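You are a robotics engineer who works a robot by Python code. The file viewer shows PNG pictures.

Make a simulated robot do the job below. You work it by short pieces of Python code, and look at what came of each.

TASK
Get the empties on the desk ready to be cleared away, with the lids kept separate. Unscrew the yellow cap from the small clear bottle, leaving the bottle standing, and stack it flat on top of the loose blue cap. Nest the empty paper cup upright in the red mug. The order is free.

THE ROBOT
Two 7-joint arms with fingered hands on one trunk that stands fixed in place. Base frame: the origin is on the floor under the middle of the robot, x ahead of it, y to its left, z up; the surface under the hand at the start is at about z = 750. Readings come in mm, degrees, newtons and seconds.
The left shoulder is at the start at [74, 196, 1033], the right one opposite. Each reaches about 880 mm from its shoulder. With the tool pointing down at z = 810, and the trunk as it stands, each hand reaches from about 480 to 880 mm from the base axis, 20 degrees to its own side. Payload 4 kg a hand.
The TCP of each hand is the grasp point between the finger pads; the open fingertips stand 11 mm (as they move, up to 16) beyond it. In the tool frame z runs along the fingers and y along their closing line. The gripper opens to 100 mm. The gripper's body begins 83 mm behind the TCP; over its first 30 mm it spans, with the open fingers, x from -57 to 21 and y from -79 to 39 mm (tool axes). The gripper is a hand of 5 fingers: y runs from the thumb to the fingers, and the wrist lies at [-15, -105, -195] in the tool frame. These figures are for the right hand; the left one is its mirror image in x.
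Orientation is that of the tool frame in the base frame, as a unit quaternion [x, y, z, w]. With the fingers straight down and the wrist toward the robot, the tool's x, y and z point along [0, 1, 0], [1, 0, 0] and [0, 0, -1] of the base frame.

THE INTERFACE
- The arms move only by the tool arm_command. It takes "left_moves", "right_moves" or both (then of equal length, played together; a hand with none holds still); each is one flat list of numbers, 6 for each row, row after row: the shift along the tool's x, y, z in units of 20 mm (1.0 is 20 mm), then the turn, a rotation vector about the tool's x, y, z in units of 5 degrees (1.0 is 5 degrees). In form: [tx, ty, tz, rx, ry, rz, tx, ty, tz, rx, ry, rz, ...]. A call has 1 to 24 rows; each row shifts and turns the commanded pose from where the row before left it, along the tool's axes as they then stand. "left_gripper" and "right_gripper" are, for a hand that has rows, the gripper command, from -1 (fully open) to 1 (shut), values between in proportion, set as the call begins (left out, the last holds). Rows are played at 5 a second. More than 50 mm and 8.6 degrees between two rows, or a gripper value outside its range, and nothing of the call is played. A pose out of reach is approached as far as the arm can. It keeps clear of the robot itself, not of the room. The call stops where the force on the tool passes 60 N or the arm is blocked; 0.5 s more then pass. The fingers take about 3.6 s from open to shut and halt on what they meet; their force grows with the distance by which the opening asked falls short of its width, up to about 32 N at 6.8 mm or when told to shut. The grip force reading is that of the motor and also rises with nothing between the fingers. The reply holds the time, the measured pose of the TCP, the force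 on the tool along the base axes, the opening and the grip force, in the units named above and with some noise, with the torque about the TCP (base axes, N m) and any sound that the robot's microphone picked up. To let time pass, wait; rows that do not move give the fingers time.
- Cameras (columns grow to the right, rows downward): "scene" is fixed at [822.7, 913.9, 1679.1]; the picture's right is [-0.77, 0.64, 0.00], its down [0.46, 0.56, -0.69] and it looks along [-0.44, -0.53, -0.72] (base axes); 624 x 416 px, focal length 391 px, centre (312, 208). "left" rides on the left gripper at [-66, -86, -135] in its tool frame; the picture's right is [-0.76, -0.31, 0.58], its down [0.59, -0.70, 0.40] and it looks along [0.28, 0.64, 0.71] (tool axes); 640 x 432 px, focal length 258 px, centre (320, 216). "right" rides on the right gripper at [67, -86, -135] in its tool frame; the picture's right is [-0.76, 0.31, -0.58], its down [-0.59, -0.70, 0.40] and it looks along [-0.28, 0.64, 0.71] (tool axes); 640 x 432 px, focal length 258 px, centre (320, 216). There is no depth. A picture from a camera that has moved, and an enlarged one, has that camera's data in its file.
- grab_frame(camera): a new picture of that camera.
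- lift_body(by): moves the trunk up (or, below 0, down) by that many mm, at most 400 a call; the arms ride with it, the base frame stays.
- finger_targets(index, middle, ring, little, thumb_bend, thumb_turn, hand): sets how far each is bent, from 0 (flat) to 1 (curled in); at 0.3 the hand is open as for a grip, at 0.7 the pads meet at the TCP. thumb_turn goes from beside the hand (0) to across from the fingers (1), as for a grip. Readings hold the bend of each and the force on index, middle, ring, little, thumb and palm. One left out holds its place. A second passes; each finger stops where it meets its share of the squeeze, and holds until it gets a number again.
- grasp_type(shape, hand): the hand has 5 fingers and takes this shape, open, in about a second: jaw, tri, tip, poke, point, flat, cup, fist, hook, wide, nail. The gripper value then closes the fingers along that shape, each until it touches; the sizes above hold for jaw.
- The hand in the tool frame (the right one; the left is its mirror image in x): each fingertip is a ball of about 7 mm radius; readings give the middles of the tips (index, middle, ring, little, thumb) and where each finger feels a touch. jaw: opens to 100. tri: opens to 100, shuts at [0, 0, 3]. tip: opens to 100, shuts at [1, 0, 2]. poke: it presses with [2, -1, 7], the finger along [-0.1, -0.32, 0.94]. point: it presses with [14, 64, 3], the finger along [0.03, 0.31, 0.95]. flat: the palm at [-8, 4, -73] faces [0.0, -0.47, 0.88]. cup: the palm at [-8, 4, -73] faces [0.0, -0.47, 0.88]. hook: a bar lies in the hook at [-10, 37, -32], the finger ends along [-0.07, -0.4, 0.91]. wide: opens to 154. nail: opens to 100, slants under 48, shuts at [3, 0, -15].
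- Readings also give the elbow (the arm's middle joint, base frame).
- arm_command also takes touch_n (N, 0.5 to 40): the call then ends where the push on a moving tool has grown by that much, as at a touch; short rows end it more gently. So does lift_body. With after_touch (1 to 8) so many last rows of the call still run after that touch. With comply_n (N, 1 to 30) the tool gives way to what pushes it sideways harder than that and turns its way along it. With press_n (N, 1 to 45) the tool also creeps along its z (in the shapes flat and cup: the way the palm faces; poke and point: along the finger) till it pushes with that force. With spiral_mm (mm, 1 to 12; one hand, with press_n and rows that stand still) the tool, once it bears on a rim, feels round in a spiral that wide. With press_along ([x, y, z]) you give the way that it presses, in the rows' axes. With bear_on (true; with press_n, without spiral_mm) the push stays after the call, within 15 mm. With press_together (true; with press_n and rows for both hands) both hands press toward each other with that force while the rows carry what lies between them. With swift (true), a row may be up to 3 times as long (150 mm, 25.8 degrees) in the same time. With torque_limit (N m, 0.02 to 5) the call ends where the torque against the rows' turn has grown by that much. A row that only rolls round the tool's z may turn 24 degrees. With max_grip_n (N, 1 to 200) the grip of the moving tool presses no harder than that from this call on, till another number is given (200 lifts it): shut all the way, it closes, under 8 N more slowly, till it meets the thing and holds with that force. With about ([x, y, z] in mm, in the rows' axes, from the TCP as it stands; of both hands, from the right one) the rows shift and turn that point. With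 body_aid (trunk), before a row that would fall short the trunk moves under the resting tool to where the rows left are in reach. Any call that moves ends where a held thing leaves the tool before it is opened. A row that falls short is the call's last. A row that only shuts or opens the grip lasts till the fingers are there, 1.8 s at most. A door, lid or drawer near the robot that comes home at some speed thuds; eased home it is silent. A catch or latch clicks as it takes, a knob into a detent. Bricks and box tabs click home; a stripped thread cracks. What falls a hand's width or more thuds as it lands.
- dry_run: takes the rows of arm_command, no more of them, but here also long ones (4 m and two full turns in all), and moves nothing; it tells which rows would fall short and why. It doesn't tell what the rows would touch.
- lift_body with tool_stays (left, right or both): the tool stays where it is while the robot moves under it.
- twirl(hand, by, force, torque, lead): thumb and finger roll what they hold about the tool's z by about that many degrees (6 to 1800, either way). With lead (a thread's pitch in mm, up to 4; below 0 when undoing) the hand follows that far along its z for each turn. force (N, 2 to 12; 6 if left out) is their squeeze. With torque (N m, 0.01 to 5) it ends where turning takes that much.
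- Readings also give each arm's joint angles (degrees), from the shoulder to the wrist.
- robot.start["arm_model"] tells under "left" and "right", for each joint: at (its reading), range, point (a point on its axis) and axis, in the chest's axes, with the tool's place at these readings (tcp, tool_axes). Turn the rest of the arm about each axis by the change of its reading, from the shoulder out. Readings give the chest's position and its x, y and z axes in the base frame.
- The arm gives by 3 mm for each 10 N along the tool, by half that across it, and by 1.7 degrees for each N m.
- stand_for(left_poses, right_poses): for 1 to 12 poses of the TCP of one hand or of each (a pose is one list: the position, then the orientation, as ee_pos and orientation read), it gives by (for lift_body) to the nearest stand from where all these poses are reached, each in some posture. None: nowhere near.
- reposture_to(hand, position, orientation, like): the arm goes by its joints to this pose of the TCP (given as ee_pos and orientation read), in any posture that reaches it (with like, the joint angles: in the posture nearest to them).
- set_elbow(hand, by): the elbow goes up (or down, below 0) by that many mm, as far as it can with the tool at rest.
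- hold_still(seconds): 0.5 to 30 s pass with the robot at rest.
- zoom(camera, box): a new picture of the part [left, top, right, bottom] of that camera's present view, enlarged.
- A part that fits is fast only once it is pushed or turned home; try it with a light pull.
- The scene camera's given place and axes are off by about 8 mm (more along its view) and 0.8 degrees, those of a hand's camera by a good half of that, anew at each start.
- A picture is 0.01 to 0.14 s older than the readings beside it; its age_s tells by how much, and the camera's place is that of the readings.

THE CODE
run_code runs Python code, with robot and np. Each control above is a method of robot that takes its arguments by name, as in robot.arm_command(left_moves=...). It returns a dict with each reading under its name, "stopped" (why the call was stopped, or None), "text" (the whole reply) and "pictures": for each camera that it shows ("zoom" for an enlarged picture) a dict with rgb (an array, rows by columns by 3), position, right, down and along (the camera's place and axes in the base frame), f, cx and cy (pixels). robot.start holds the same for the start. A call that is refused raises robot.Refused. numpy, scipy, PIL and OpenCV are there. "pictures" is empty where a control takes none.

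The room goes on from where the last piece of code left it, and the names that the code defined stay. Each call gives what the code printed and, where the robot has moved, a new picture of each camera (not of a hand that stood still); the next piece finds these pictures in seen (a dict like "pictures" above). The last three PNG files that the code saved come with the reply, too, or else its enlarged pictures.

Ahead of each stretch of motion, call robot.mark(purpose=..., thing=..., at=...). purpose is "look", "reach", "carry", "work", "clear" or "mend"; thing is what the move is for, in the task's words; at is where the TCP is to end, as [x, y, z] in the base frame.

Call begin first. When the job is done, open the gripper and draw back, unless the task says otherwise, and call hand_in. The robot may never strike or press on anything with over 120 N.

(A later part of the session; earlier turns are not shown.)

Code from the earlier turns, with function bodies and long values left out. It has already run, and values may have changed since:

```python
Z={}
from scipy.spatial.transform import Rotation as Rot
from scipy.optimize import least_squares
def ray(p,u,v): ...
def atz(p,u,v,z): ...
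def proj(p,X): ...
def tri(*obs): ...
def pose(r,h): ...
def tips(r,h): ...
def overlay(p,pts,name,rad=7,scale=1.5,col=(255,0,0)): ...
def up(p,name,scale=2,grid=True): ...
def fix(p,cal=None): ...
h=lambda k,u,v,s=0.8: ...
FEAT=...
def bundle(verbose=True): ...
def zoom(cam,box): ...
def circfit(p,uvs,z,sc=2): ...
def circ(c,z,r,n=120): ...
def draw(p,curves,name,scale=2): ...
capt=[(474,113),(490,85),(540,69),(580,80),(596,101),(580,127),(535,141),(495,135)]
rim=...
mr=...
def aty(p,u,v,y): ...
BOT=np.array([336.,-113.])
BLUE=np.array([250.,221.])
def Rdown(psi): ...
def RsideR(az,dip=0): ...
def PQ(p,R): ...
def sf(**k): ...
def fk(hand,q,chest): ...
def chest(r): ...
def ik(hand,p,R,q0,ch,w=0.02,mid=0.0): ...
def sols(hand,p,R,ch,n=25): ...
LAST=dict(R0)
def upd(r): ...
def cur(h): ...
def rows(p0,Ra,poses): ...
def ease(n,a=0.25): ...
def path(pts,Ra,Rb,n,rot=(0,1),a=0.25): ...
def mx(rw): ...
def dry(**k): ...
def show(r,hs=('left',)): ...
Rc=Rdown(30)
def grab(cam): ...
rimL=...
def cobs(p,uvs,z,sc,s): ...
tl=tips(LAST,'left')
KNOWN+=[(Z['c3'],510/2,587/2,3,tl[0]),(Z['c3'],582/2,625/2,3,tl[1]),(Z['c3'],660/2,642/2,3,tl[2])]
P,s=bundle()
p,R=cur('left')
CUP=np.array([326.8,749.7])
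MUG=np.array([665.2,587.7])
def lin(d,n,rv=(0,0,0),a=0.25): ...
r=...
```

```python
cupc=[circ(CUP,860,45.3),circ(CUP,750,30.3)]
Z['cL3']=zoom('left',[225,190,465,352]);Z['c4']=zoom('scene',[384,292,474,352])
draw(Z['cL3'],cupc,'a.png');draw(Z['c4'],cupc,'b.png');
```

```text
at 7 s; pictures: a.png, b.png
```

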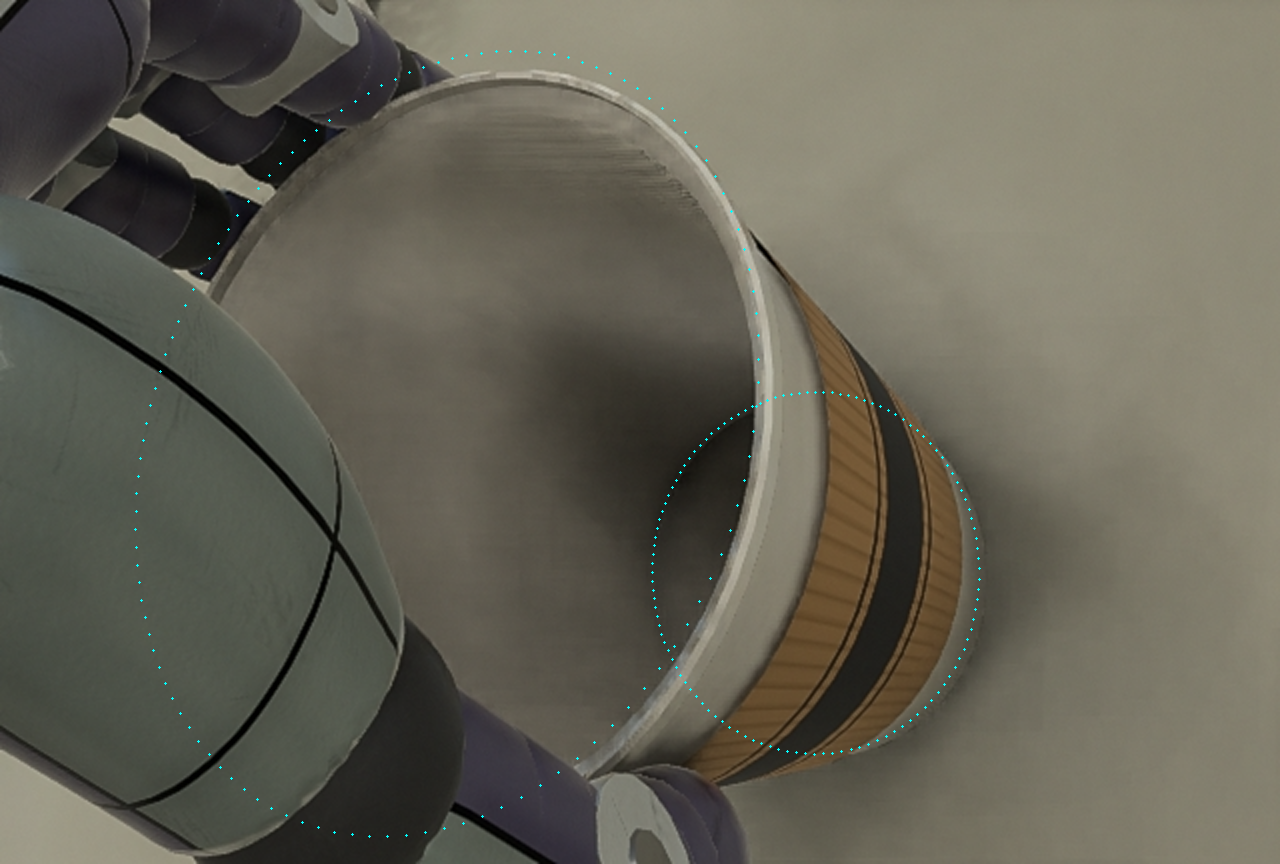

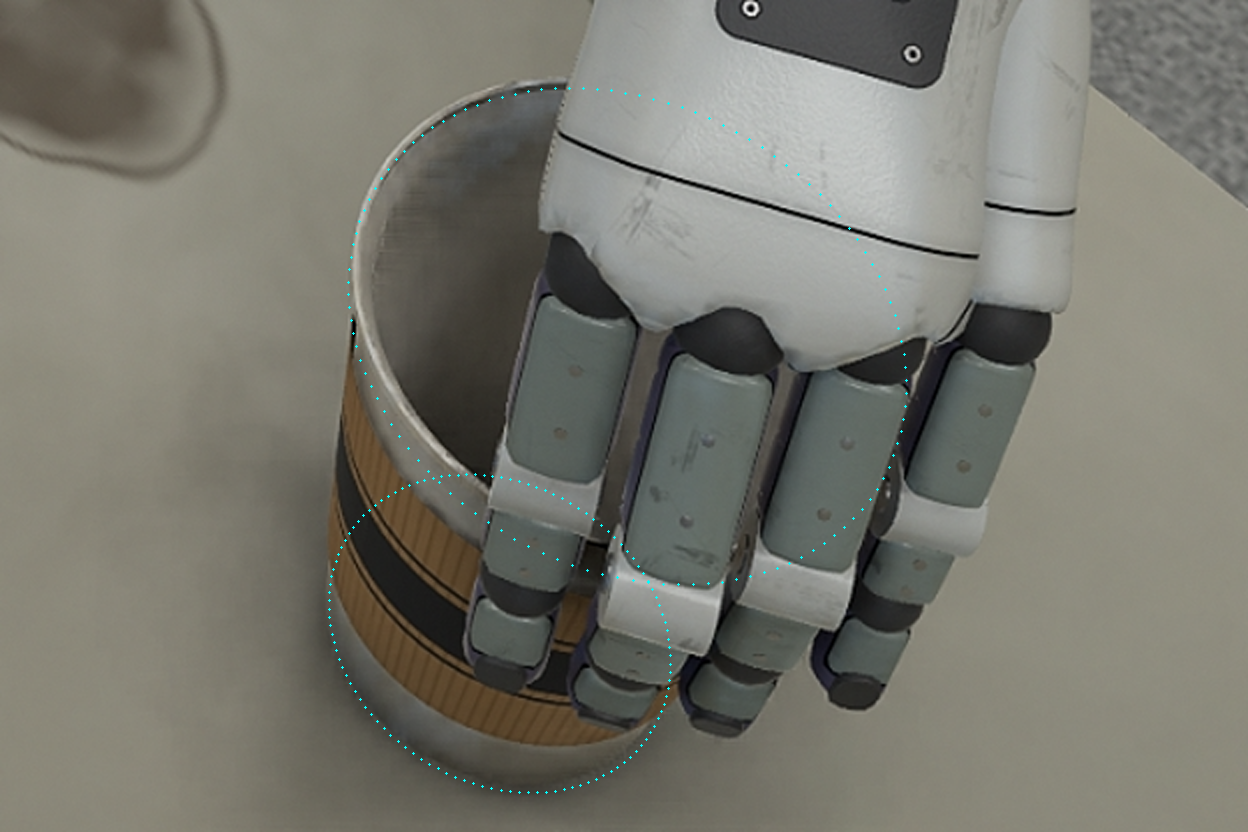

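```python
p,R=cur('left')
A=path([p,p+[0,0,125],np.r_[(CUP+MUG)/2,990],np.r_[MUG,985],np.r_[MUG,957]],R,Rc,20,a=0.35)
rw=rows(p,R,A);print(mx(rw),[a[0].round().tolist() for a in A])
robot.mark(purpose='carry',thing='empty paper cup',at=[*map(float,MUG),895])
r=upd(robot.arm_command(left_moves=rw));show(r)
Z['m2']=zoom('scene',[190,300,340,400]);Z['mL']=zoom('left',[225,190,465,352])
mugc=[circ(MUG,843,39.8),circ(MUG,843,36.1),circ(MUG,751.5,38)]
draw(Z['m2'],mugc,'a.png');draw(Z['mL'],mugc,'b.png');
```

```text
(20, np.float64(33.1), np.float64(0.0)) [[329.0, 749.0, 852.0], [329.0, 749.0, 862.0], [330.0, 748.0, 877.0], [333.0, 747.0, 897.0], [339.0, 744.0, 920.0], [352.0, 738.0, 946.0], [374.0, 727.0, 968.0], [402.0, 714.0, 979.0], [432.0, 699.0, 983.0], [462.0, 685.0, 985.0], [491.0, 671.0, 987.0], [521.0, 657.0, 988.0], [551.0, 642.0, 988.0], [581.0, 628.0, 987.0], [607.0, 615.0, 986.0], [629.0, 605.0, 983.0], [647.0, 597.0, 978.0], [659.0, 591.0, 971.0], [664.0, 588.0, 963.0], [665.0, 588.0, 957.0]]
t 11.6 stopped None
  left_ee_pos: [665.6, 589.4, 957.8]
  left_orientation: [0.501, 0.866, -0.002, 0.001]
  left_contact_force: [0.5, 0.0, -0.5]
  left_wrist_torque: [0.03, -0.04, -0.02]
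  left_grip_width: 81.2
  left_finger_force: 3.6
  left_shape: jaw
  left_bend: [0.38, 0.39, 0.42, 0.44, 0.38, 0.99]
  left_finger forces: [2.9, 0.1, 0.0, 0.0, 3.1, 0.0]
  left_fingertips: [[-6.0, 47.9, 2.0], [10.8, 46.0, 4.3], [26.9, 42.1, -0.1], [43.7, 41.8, -15.2], [0.1, -48.1, 4.2]]
  left_touch: [[-5.8, 36.0, -15.7], -, -, -, [0.3, -42.1, 3.2]]
  left_joint angles: [-52.7, 121.3, 64.1, 52.8, 88.1, -62.0, 24.5]
  left_elbow: [260.0, 476.4, 1111.9]
  left joints allow a turn about the tool's z of: [40.0, -60.0]
  trunk travel left (down, up): [-233.0, 514.0]
  chest position: [53.6, -0.2, 1036.9]
  chest axes: [[0.9835, -0.0001, -0.1809], [0.0001, 1.0, -0.0001], [0.1809, 0.0001, 0.9835]]
at 12 s; pictures: scene, left, a.png, b.png
```

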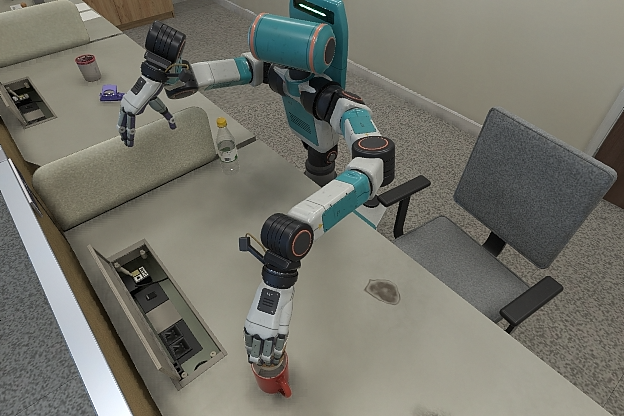

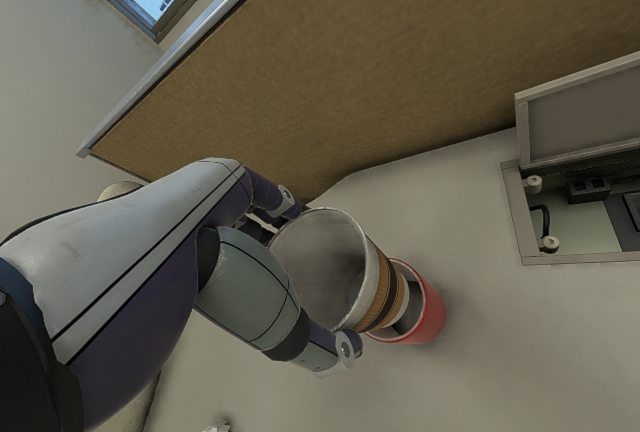

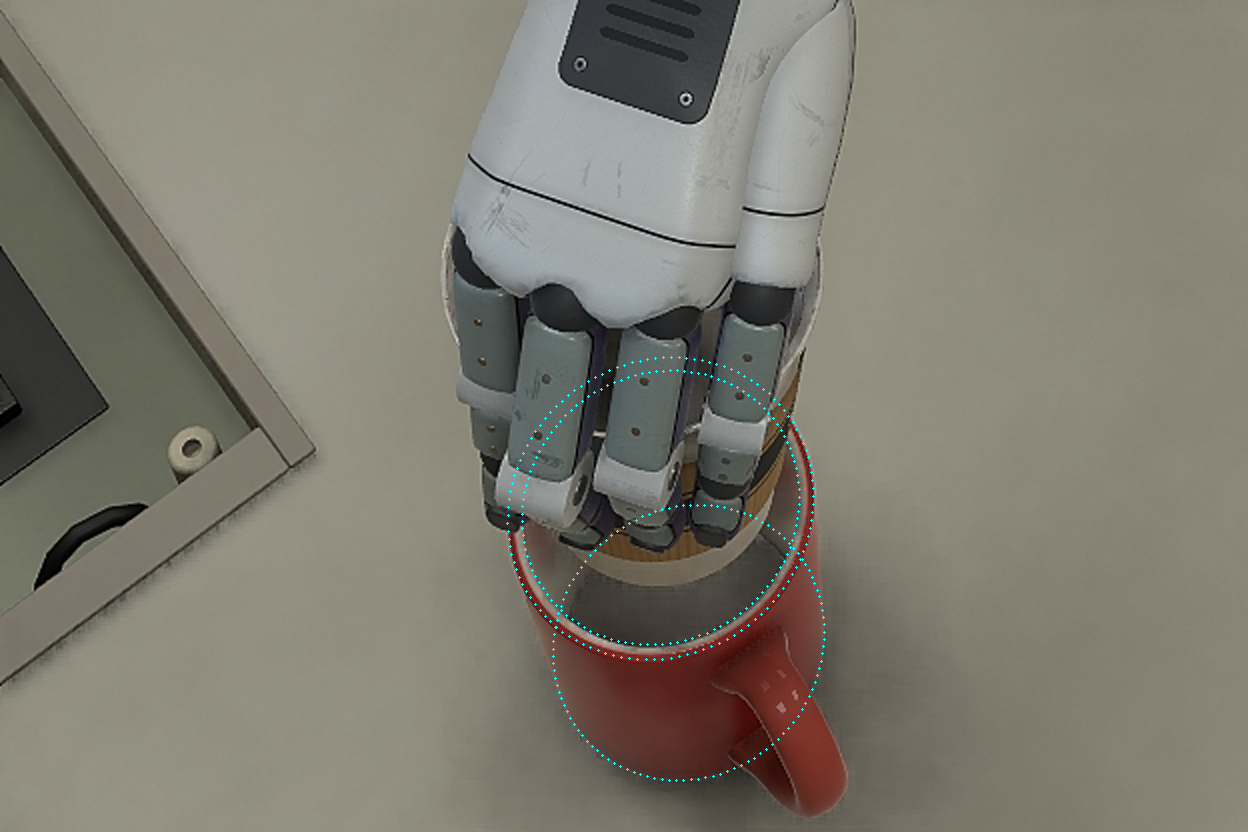

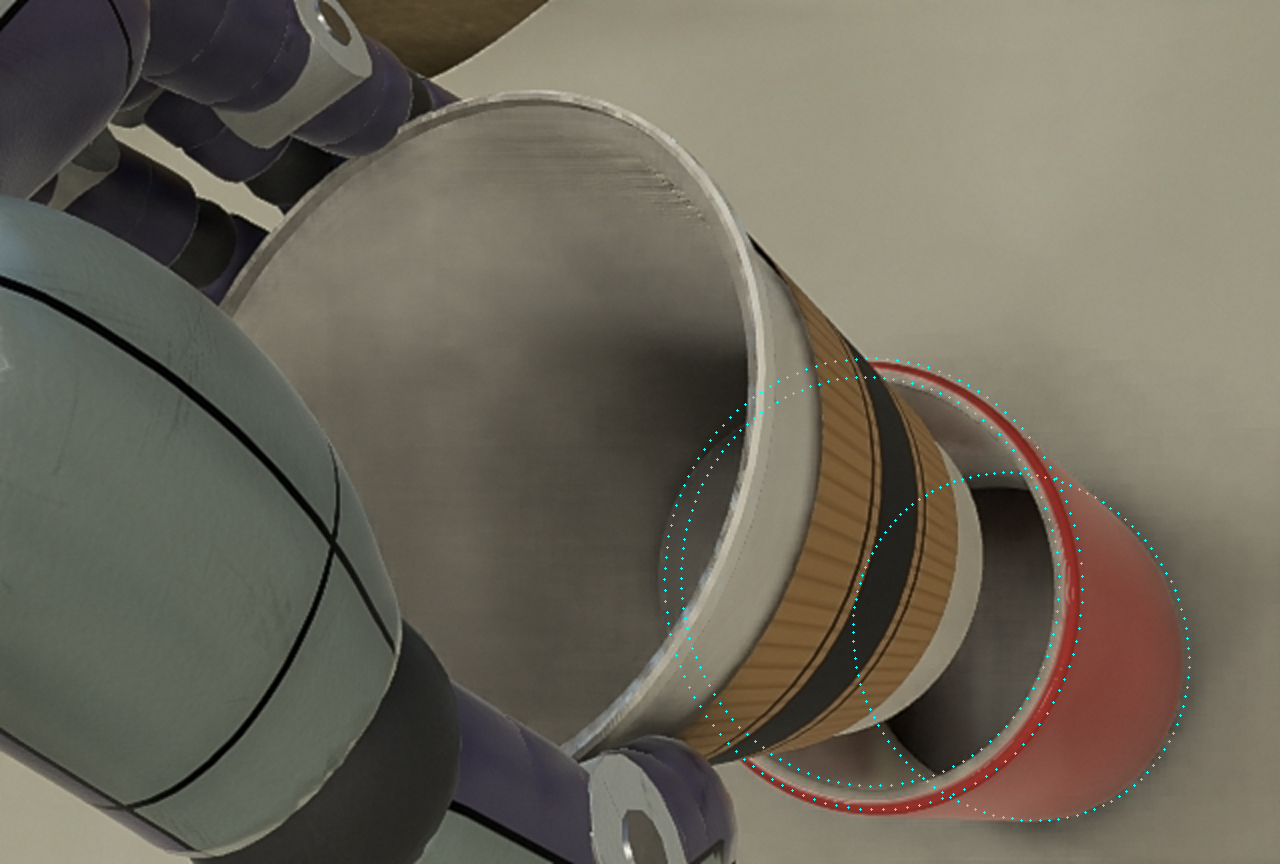

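```python
p,R=cur('left')
def fitring(obs,x0,r,ell=False):
    O=[(fix(q),np.array(uv)/2.) for q,uv in obs]
    def f(x):
        out=[]
        for q,uv in O:
            for u,v in uv:
                d=R.T@(atz(q,u,v,x[2])-x[:3]);e=x[3] if ell else 0
                out.append(r*(np.hypot(d[0]/(r+e),d[1]/(r-e))-1))
        return np.r_[out,0.01*x[3]]
    s=least_squares(f,np.r_[x0,0]);return s.x,np.abs(s.fun).max().round(2)
b=fitring([(Z['mL'],[(947,452),(972,495),(982,550),(975,610),(945,665),(890,716),(840,735)]),(Z['m2'],[(590,568),(620,581),(655,585),(700,577),(740,556),(765,522)])],[*MUG,860],30.3);print('base',b)
t=fitring([(Z['mL'],[(222,305),(290,210),(400,128),(530,90),(620,108),(700,170),(748,240),(768,350),(755,480),(700,610),(630,700),(575,755)]),(Z['m2'],[(441,275),(448,230),(452,335),(823,280),(808,340),(600,437),(695,433)])],[*MUG,970],45.3,True);print('rim',t)
m=fitring([(Z['mL'],[(890,381),(960,402),(1020,462),(1052,560),(1045,650),(1000,735),(930,778),(860,786),(800,775)]),(Z['mug'],mr)],[*MUG,843],36.1);print('mug',m)
ax=t[0][:3]-b[0][:3];print(ax,np.linalg.norm(ax),np.degrees(np.arctan(np.hypot(*ax[:2])/ax[2])),R.T@ax)
```

```text
base (array([664.311, 588.479, 864.725,   0.   ]), np.float64(1.24))
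rim (array([658.503, 589.18 , 971.241,   2.228]), np.float64(4.19))
mug (array([665.178, 588.069, 843.1  ,   0.   ]), np.float64(0.63))
[ -5.808   0.701 106.516] 106.6768191773367 3.143613722748079 [   3.105   -4.947 -106.517]
at 12 s; pictures: none, as the robot has not moved
```

```python
obsB=[(Z['mL'],[(947,452),(972,495),(982,550),(975,610),(945,665),(890,716),(840,735)]),(Z['m2'],[(590,568),(620,581),(655,585),(700,577),(740,556),(765,522)])]
obsT=[(Z['mL'],[(222,305),(290,210),(400,128),(530,90),(620,108),(700,170),(748,240),(768,350),(755,480),(700,610),(630,700),(575,755)]),(Z['m2'],[(441,275),(448,230),(452,335),(823,280),(808,340),(600,437),(695,433)])]
def ringres(obs,c,n,r,e):
    ex=R[:,0]-n*(n@R[:,0]);ex/=np.linalg.norm(ex);ey=np.cross(n,ex);out=[]
    for q,uv in obs:
        q=fix(q)
        for u,v in uv:
            o,d=ray(q,u/2,v/2);X=o+d*((c-o)@n)/(d@n)-c
            out.append(r*(np.hypot(X@ex/(r+e[0]),X@ey/(r+e[1]))-1))
    return out
def f(x):
    n=np.r_[x[3:5],1];n/=np.linalg.norm(n)
    return np.r_[ringres(obsB,x[:3],n,30.3,x[7:9]),ringres(obsT,x[:3]+110*n,n,45.3,x[5:7]),x[7:9]*0.3]
s=least_squares(f,[*MUG,862,0,0,0,0,0,0]);print(s.x,np.degrees(s.x[3:5]),s.fun.round(1))
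```

```text
[664.301 588.425 859.747  -0.035   0.003  -0.401  -4.419  -0.387  -2.266] [-1.999  0.153] [ 0.1  0.1 -0.1 -0.1 -0.4 -0.   0.3  0.4  0.1 -0.4 -0.5  0.2  0.   0.1  0.2 -0.6 -0.4 -0.6 -0.8  0.1 -0.1  0.2  0.  -0.2  0.2  0.5  0.6  0.7 -0.2
 -0.1 -0.2  0.4 -0.1 -0.7]
at 12 s; pictures: none, as the robot has not moved
```

```python
b0=s.x[:3];n=np.r_[s.x[3:5],1];n/=np.linalg.norm(n)
dR=Rot.from_rotvec(np.cross(n,[0,0,1]))
dz=np.cumsum([3,4,5,5,5,5,5,5,5,4,3]+[2]*13);A=[]
for i,d in enumerate(dz):
    k=min(1,(i+1)/3);Rk=Rot.from_rotvec(dR.as_rotvec()*k).as_matrix()
    bb=b0+k*np.r_[np.array([665.2,588.0])-b0[:2],0]-[0,0,d]
    A.append((bb+Rk@(p-b0),Rk@R))
r=upd(robot.arm_command(left_moves=rows(p,R,A),touch_n=2.0));show(r)
Z['m3']=zoom('scene',[190,300,340,400]);Z['mL2']=zoom('left',[225,190,465,352])
draw(Z['m3'],mugc,'a.png');draw(Z['mL2'],mugc,'b.png');
```

```text
t 15.5 stopped stopped in row 17 (left hand): the force on the tool changed by as much as was asked; the commanded pose now lies on the row's line, as far along as the tool got
  left_ee_pos: [671.2, 588.8, 899.9]
  left_orientation: [0.5, 0.866, -0.009, -0.017]
  left_contact_force: [0.2, -0.2, 0.1]
  left_wrist_torque: [0.01, -0.03, -0.04]
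  left_grip_width: 80.9
  left_finger_force: 4.1
  left_shape: jaw
  left_bend: [0.37, 0.39, 0.42, 0.44, 0.38, 0.99]
  left_finger forces: [3.4, 0.0, 0.0, 0.1, 3.6, 0.1]
  left_fingertips: [[-7.2, 48.4, 1.3], [10.8, 46.0, 4.3], [26.9, 42.1, -0.1], [43.7, 41.8, -15.2], [1.5, -47.6, 3.3]]
  left_touch: [[-8.1, 36.7, -16.2], -, -, -, [0.9, -42.8, 2.3]]
  left_joint angles: [-54.5, 123.1, 54.4, 52.4, 93.7, -55.0, 25.7]
  left_elbow: [268.5, 468.4, 1101.5]
  left joints allow a turn about the tool's z of: [40.0, -60.0]
  trunk travel left (down, up): [-233.0, 514.0]
  chest position: [54.9, -0.9, 1036.1]
  chest axes: [[0.9833, -0.0002, -0.1817], [0.0001, 1.0, -0.0002], [0.1817, 0.0002, 0.9833]]
  stopped in row 17 (left hand): the force on the tool changed by as much as was asked; the commanded pose now lies on the row's line, as far along as the tool got
at 16 s; pictures: scene, left, a.png, b.png
```

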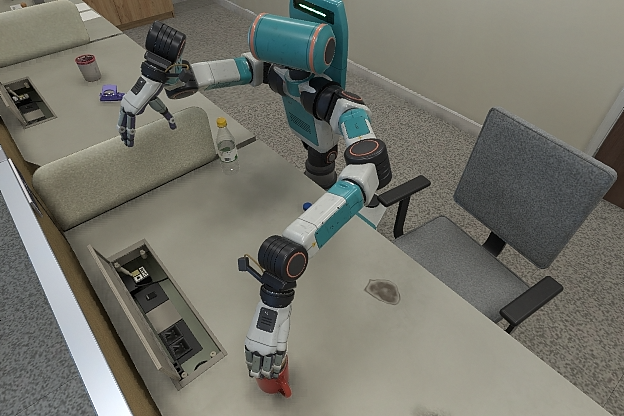

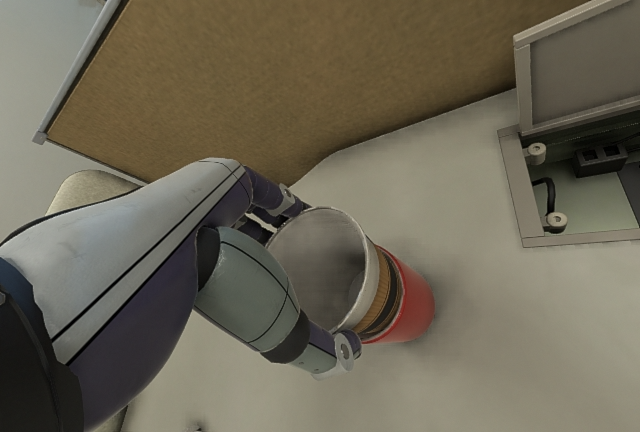

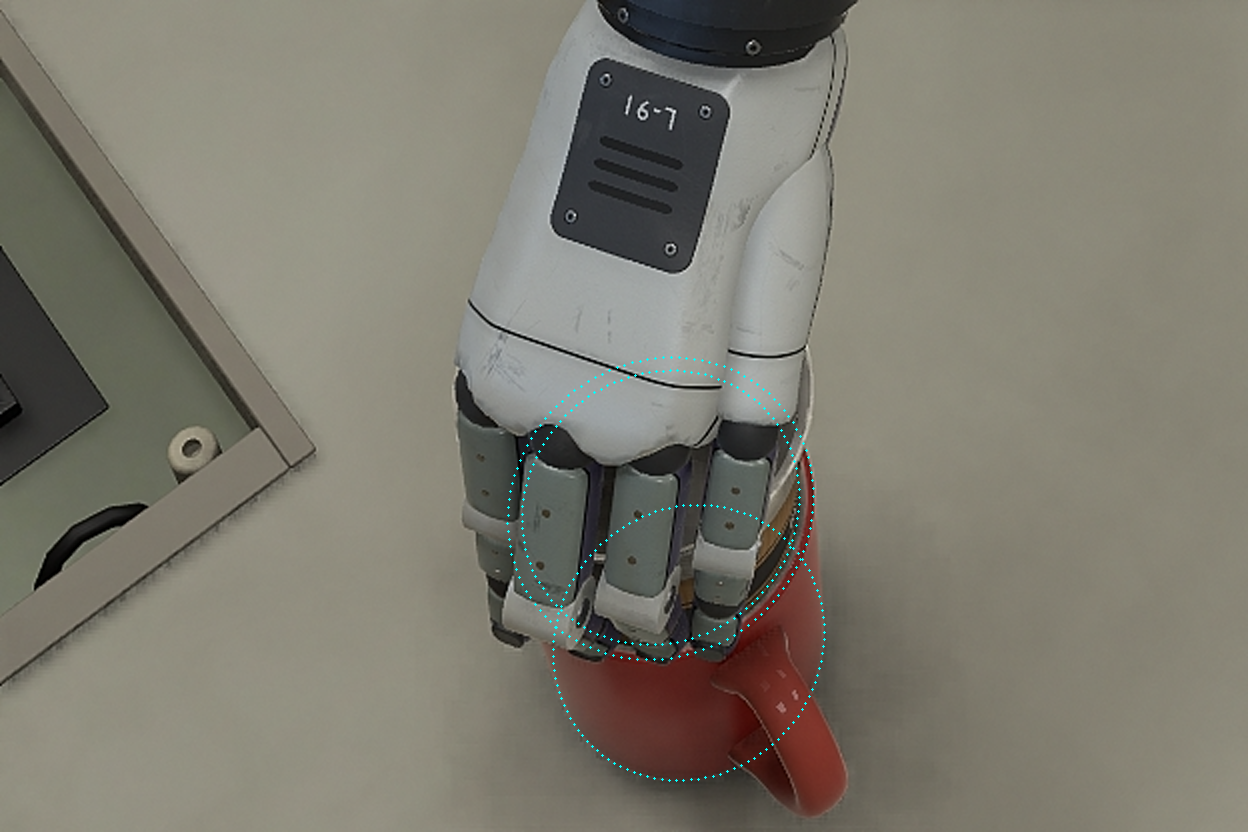

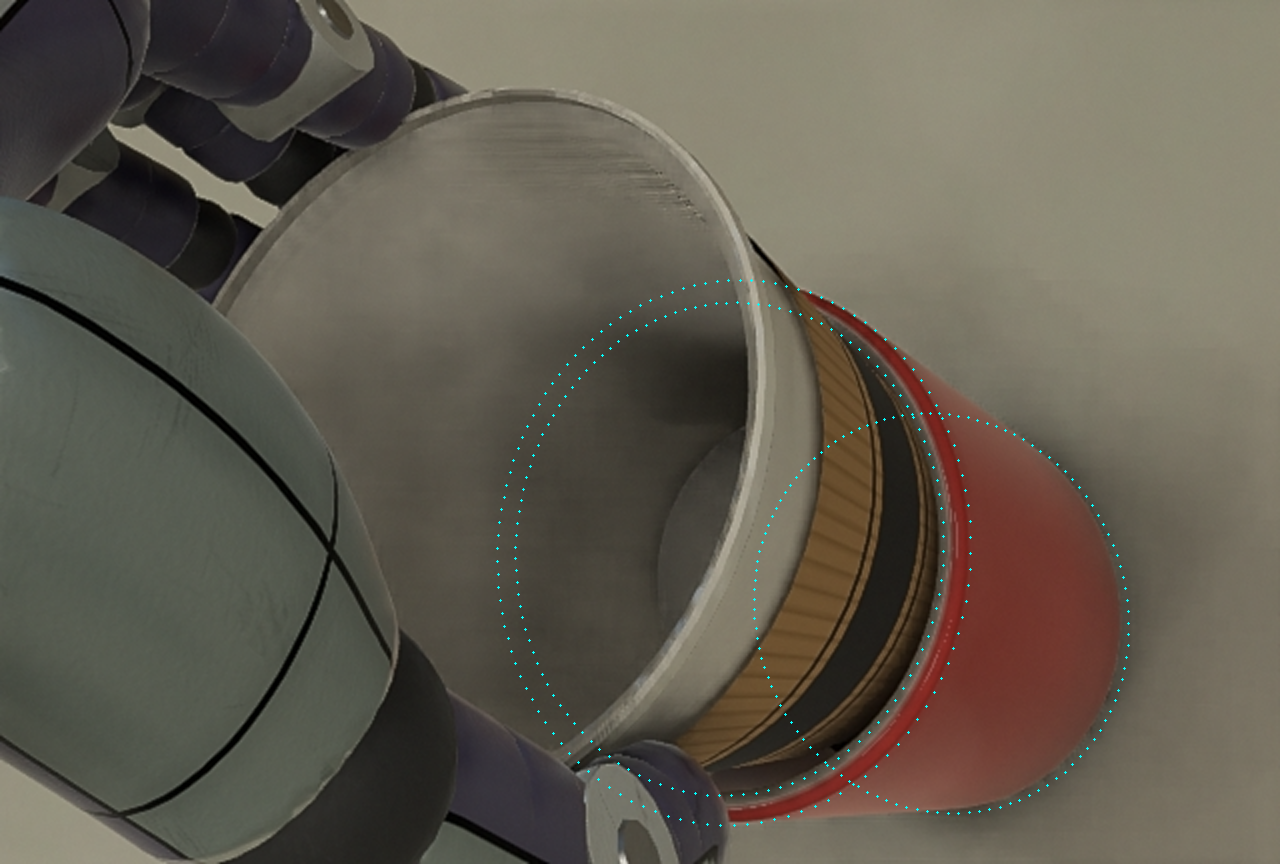

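```python
p,R=cur('left');yh=Rc[:,1]
robot.mark(purpose='clear',thing='empty paper cup',at=[float(v) for v in p-4*yh+[0,0,45]])
A=[(p-yh*k,R) for k in (0.3,0.7,1.1,1.5,1.9,2.0,2.0)]
A+=[(p-yh*k+[0,0,z],R) for k,z in ((2.4,2),(3,6),(3.8,12),(4,20),(4,30),(4,39),(4,45))]
r=upd(robot.arm_command(left_moves=rows(p,R,A),left_gripper=-1));show(r)
Z['m4']=zoom('scene',[190,300,340,400]);Z['mL3']=zoom('left',[225,190,465,352])
draw(Z['m4'],mugc+[circ(MUG,912,45.3)],'a.png');draw(Z['mL3'],mugc+[circ(MUG,912,45.3)],'b.png');
```

```text
t 19.6 stopped None
  left_ee_pos: [665.9, 586.4, 946.0]
  left_orientation: [0.5, 0.866, -0.008, -0.016]
  left_contact_force: [-0.4, 0.6, 0.0]
  left_wrist_torque: [0.0, -0.01, 0.02]
  left_grip_width: 99.9
  left_finger_force: 0.0
  left_shape: jaw
  left_bend: [0.3, 0.3, 0.29, 0.3, 0.26, 0.98]
  left_finger forces: [0.1, 0.0, 0.0, 0.0, 0.0, 0.0]
  left_fingertips: [[-5.6, 56.1, -0.6], [10.8, 56.6, 5.2], [28.1, 58.2, -0.3], [43.2, 53.9, -21.1], [-0.6, -58.5, 2.9]]
  left_joint angles: [-49.9, 123.9, 54.6, 51.6, 94.0, -59.8, 24.1]
  left_elbow: [264.9, 467.0, 1123.4]
  left joints allow a turn about the tool's z of: [40.0, -60.0]
  trunk travel left (down, up): [-233.0, 514.0]
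  chest position: [54.9, -0.9, 1036.1]
  chest axes: [[0.9833, -0.0002, -0.1817], [0.0001, 1.0, -0.0002], [0.1817, 0.0002, 0.9833]]
at 20 s; pictures: scene, left, a.png, b.png
```

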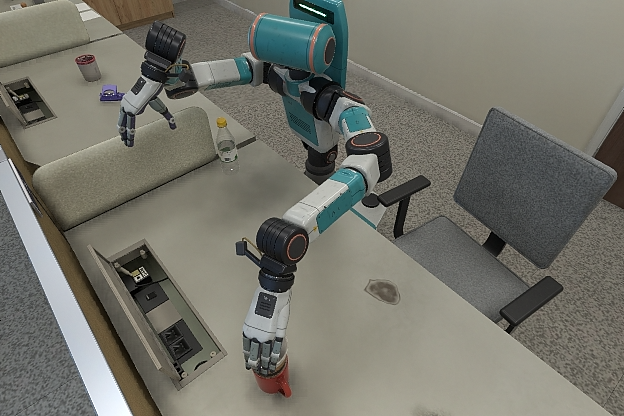

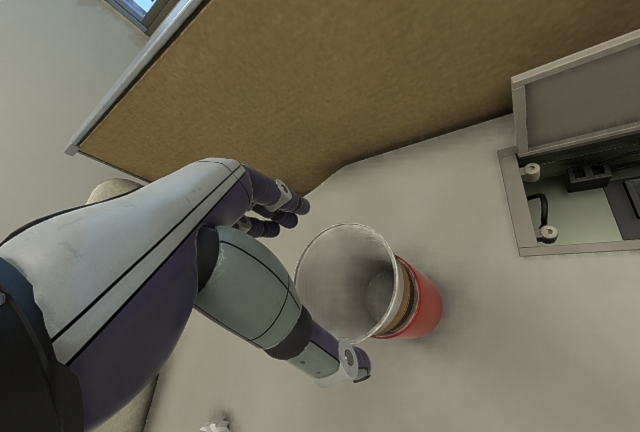

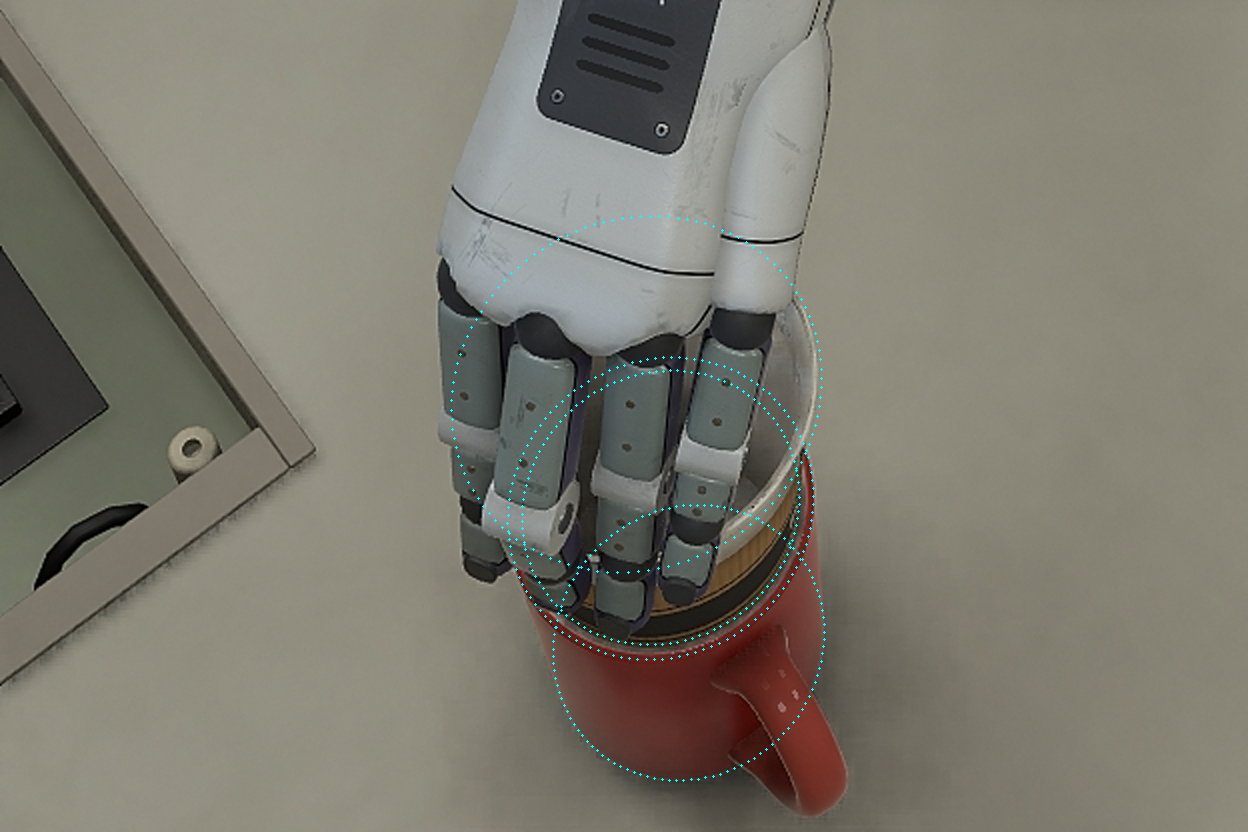

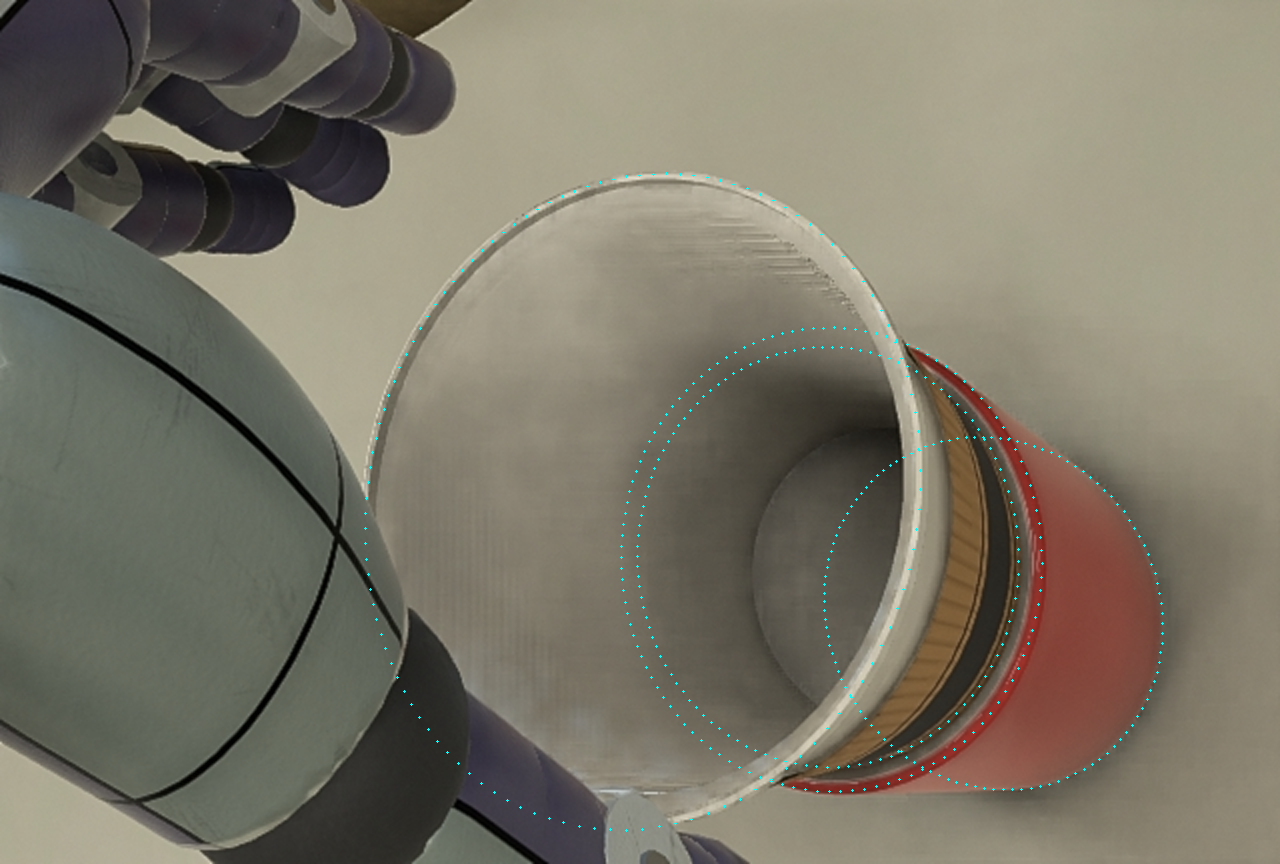

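```python
robot.mark(purpose='reach',thing='small clear bottle',at=[343,-104,850])
r=upd(robot.lift_body(by=170,tool_stays='right'));show(r,('left','right'))
```

```text
t 22.8 stopped None
  left_ee_pos: [666.7, 588.6, 1115.0]
  left_orientation: [0.5, 0.866, -0.009, -0.012]
  left_contact_force: [0.5, 0.0, 0.6]
  left_wrist_torque: [-0.01, 0.0, -0.03]
  left_grip_width: 99.9
  left_finger_force: 0.1
  left_shape: jaw
  left_bend: [0.3, 0.3, 0.29, 0.3, 0.26, 0.98]
  left_finger forces: [0.1, 0.1, 0.0, 0.0, 0.0, 0.0]
  left_fingertips: [[-5.6, 56.1, -0.6], [10.8, 56.6, 5.2], [28.1, 58.2, -0.3], [43.2, 53.9, -21.1], [-0.6, -58.5, 2.9]]
  left_joint angles: [-63.5, 134.4, 51.2, 32.7, 107.7, -57.8, 14.3]
  left_elbow: [282.1, 423.2, 1287.2]
  right_ee_pos: [603.5, 45.3, 1116.0]
  right_orientation: [0.707, 0.707, -0.002, 0.001]
  right_contact_force: [-0.1, 0.0, 0.1]
  right_wrist_torque: [-0.01, 0.0, -0.01]
  right_grip_width: 99.9
  right_finger_force: 0.0
  right_shape: jaw
  right_bend: [0.3, 0.3, 0.3, 0.3, 0.3, 0.98]
  right_finger forces: [0.0, 0.0, 0.0, 0.0, 0.0, 0.0]
  right_fingertips: [[5.6, 55.4, -0.6], [-10.9, 57.0, 4.0], [-27.9, 57.0, 0.7], [-43.0, 52.6, -20.8], [-0.7, -58.2, 3.9]]
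  right_joint angles: [84.2, 9.3, -58.7, 86.1, 41.9, -102.2, 58.1]
  right_elbow: [377.2, -226.4, 1165.0]
  trunk travel left (down, up): [-403.0, 344.0]
  chest position: [17.2, 0.8, 1203.1]
  chest axes: [[0.9983, -0.0001, -0.0575], [0.0001, 1.0, -0.0002], [0.0575, 0.0002, 0.9983]]
at 23 s; pictures: scene, left
```

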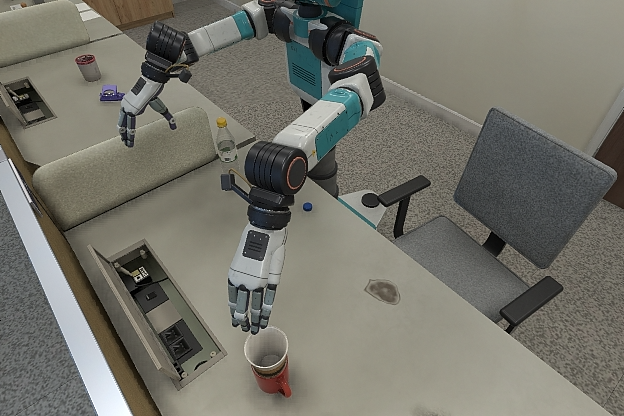

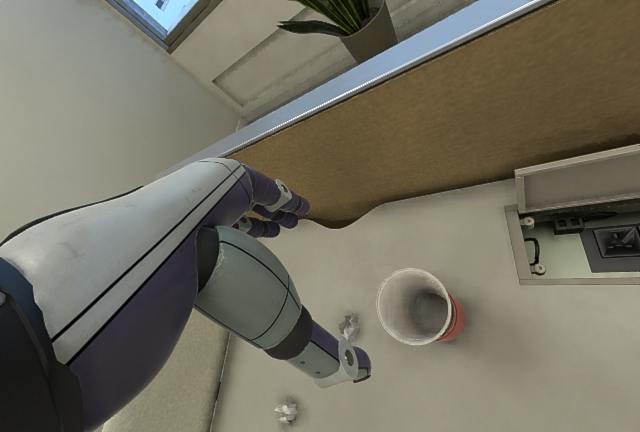

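```python
print('bottle base',[circfit(Z['b2'],[(548,750),(570,790),(610,815),(660,822),(720,806),(760,775),(774,735)],z) for z in (752,)],circfit(Z['b2'],capt,963))
def RsideL(az,dip=0):
    a=np.radians(az);d=np.radians(dip);z=np.array([np.cos(a)*np.cos(d),np.sin(a)*np.cos(d),-np.sin(d)]);y=np.array([-np.sin(a),np.cos(a),0]);return np.c_[np.cross(y,z),y,z]
ch=chest(LAST)
for az in (10,20,30,40):
    Rg=RsideR(az,10);T=np.r_[BOT,850]+12*Rg[:,2]
    q,e=ik('right',T,Rg,[-23,42,-40,124,79,48,23],ch,0.001,2)
    print('R hold',az,sf(right_poses=[PQ(T,Rg)]),sf(right_poses=[PQ(T-55*Rg[:,2],Rg)]),sf(right_poses=[PQ(T+[0,0,150],Rg)]),q.round(),round(e),fk('right',q,ch)[2][[3,5]].round().tolist())
for az in (-70,-90,-110,-130):
    Rg=RsideL(az,5);T=np.r_[BOT,850]+12*Rg[:,2]
    q,e=ik('left',T,Rg,[20,30,-40,110,60,10,60],ch,0.001,2)
    print('L hold',az,sf(left_poses=[PQ(T,Rg)]),sf(left_poses=[PQ(T-70*Rg[:,2],Rg)]),q.round(),round(e),fk('left',q,ch)[2][[3,5]].round().tolist())
p,R=cur('right')
for psi in (30,60,90,120):
    q,e=ik('right',np.r_[BOT,957],Rdown(psi),LAST['right_joint angles'],ch,0.001,2)
    print('R cap',psi,q.round(),round(e),dry(right_moves=rows(p,R,[(np.r_[BOT,1000],Rdown(psi)),(np.r_[BOT,957],Rdown(psi))])).split('\n')[0])
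for psi in (45,60,75,90,110):
    q,e=ik('right',np.r_[BLUE,772],Rdown(psi),[70,0,-70,100,60,-70,30],ch,0.001,2)
    print('R blue',psi,sf(right_poses=[PQ(np.r_[BLUE,772],Rdown(psi))]),q.round(),round(e),fk('right',q,ch)[2][[3,5]].round().tolist(),dry(right_moves=rows(p,R,[(np.r_[BOT,1000],Rdown(75)),(np.r_[BLUE,850],Rdown(psi)),(np.r_[BLUE,770],Rdown(psi))])).split('\n')[:-1])
```

```text
bottle base [(array([ 336.607, -113.593,   31.386]), 1.51)] (array([ 336.015, -113.821,   15.672]), 0.84)
R hold 10 by: 0.0 by: 100.0 by: 0.0 [-22.  15. -42. 120.  92.  71. -10.] 0 [[-89.0, -263.0, 889.0], [138.0, -41.0, 867.0]]
R hold 20 by: 0.0 by: 0.0 by: 100.0 [-22.  24. -44. 123.  97.  66.  -9.] 0 [[-81.0, -314.0, 901.0], [128.0, -77.0, 867.0]]
R hold 30 by: 0.0 by: 0.0 by: 100.0 [-19.  34. -47. 126. 101.  62.  -6.] 0 [[-58.0, -368.0, 919.0], [125.0, -113.0, 867.0]]
R hold 40 by: 0.0 by: 0.0 by: 100.0 [-15.  44. -50. 127. 104.  57.  -1.] 0 [[-28.0, -416.0, 945.0], [128.0, -150.0, 867.0]]
L hold -70 by: 0.0 by: 0.0 [  1.  24. -63. 113. 107.  33. -11.] 0 [[37.0, 310.0, 877.0], [174.0, 23.0, 851.0]]
L hold -90 by: 0.0 by: 0.0 [ -2.  23. -47. 112.  38.  -5.  60.] 0 [[25.0, 312.0, 878.0], [231.0, 71.0, 851.0]]
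L hold -110 by: 0.0 by: 0.0 [ 36.  37. -85. 105.  40.  11.  84.] 0 [[197.0, 377.0, 957.0], [300.0, 95.0, 851.0]]
L hold -130 by: 0.0 by: 0.0 [  57.   32. -105.   93.   16.   29.  120.] 0 [[282.0, 351.0, 1016.0], [373.0, 95.0, 851.0]]
R cap 30 [ 52.  58. -56. 144.  55. -80.  46.] 30 right hand would fall short: row 1, 2 (row 1: joint 4 at its end (1 is at the shoulder); short by 60.0 mm and 5.0 degrees; the last pose is in reach with the trunk moved by 100.0 mm; with body_aid the robot looks for a place from which the rows are in reach)
R cap 60 [ 60.  68. -65. 144.  69. -60.  14.] 0 right hand would fall short: row 1 (row 1: joint 4 at its end (1 is at the shoulder); short by 7.0 mm and 1.0 degrees; another posture of the arm reaches the last pose; with body_aid the robot looks for a place from which the rows are in reach)
R cap 90 [ 62.  64. -65. 133.  95. -63. -28.] 0 every row is in reach
R cap 120 [ 72.  57. -74. 123. 110. -74. -59.] 0 every row is in reach
R blue 45 by: 0.0 [ 25.   1. -81. 109.  -2. -82.  41.] 0 [[170.0, -171.0, 885.0], [186.0, 136.0, 967.0]] ['every row is in reach']
R blue 60 by: 0.0 [ 34.   4. -85. 109.  12. -74.  34.] 0 [[214.0, -190.0, 907.0], [210.0, 122.0, 967.0]] ['every row is in reach']
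R blue 75 by: 0.0 [ 38.   6. -85. 108.  25. -67.  19.] 0 [[237.0, -200.0, 922.0], [237.0, 116.0, 967.0]] ['every row is in reach']
R blue 90 by: 0.0 [ 42.   6. -85. 105.  39. -63.   2.] 0 [[255.0, -201.0, 936.0], [265.0, 116.0, 967.0]] ['every row is in reach']
R blue 110 by: 0.0 [ 47.   4. -86.  98.  58. -61. -23.] 0 [[277.0, -190.0, 956.0], [300.0, 127.0, 967.0]] ['every row is in reach']
at 23 s; pictures: scene
```

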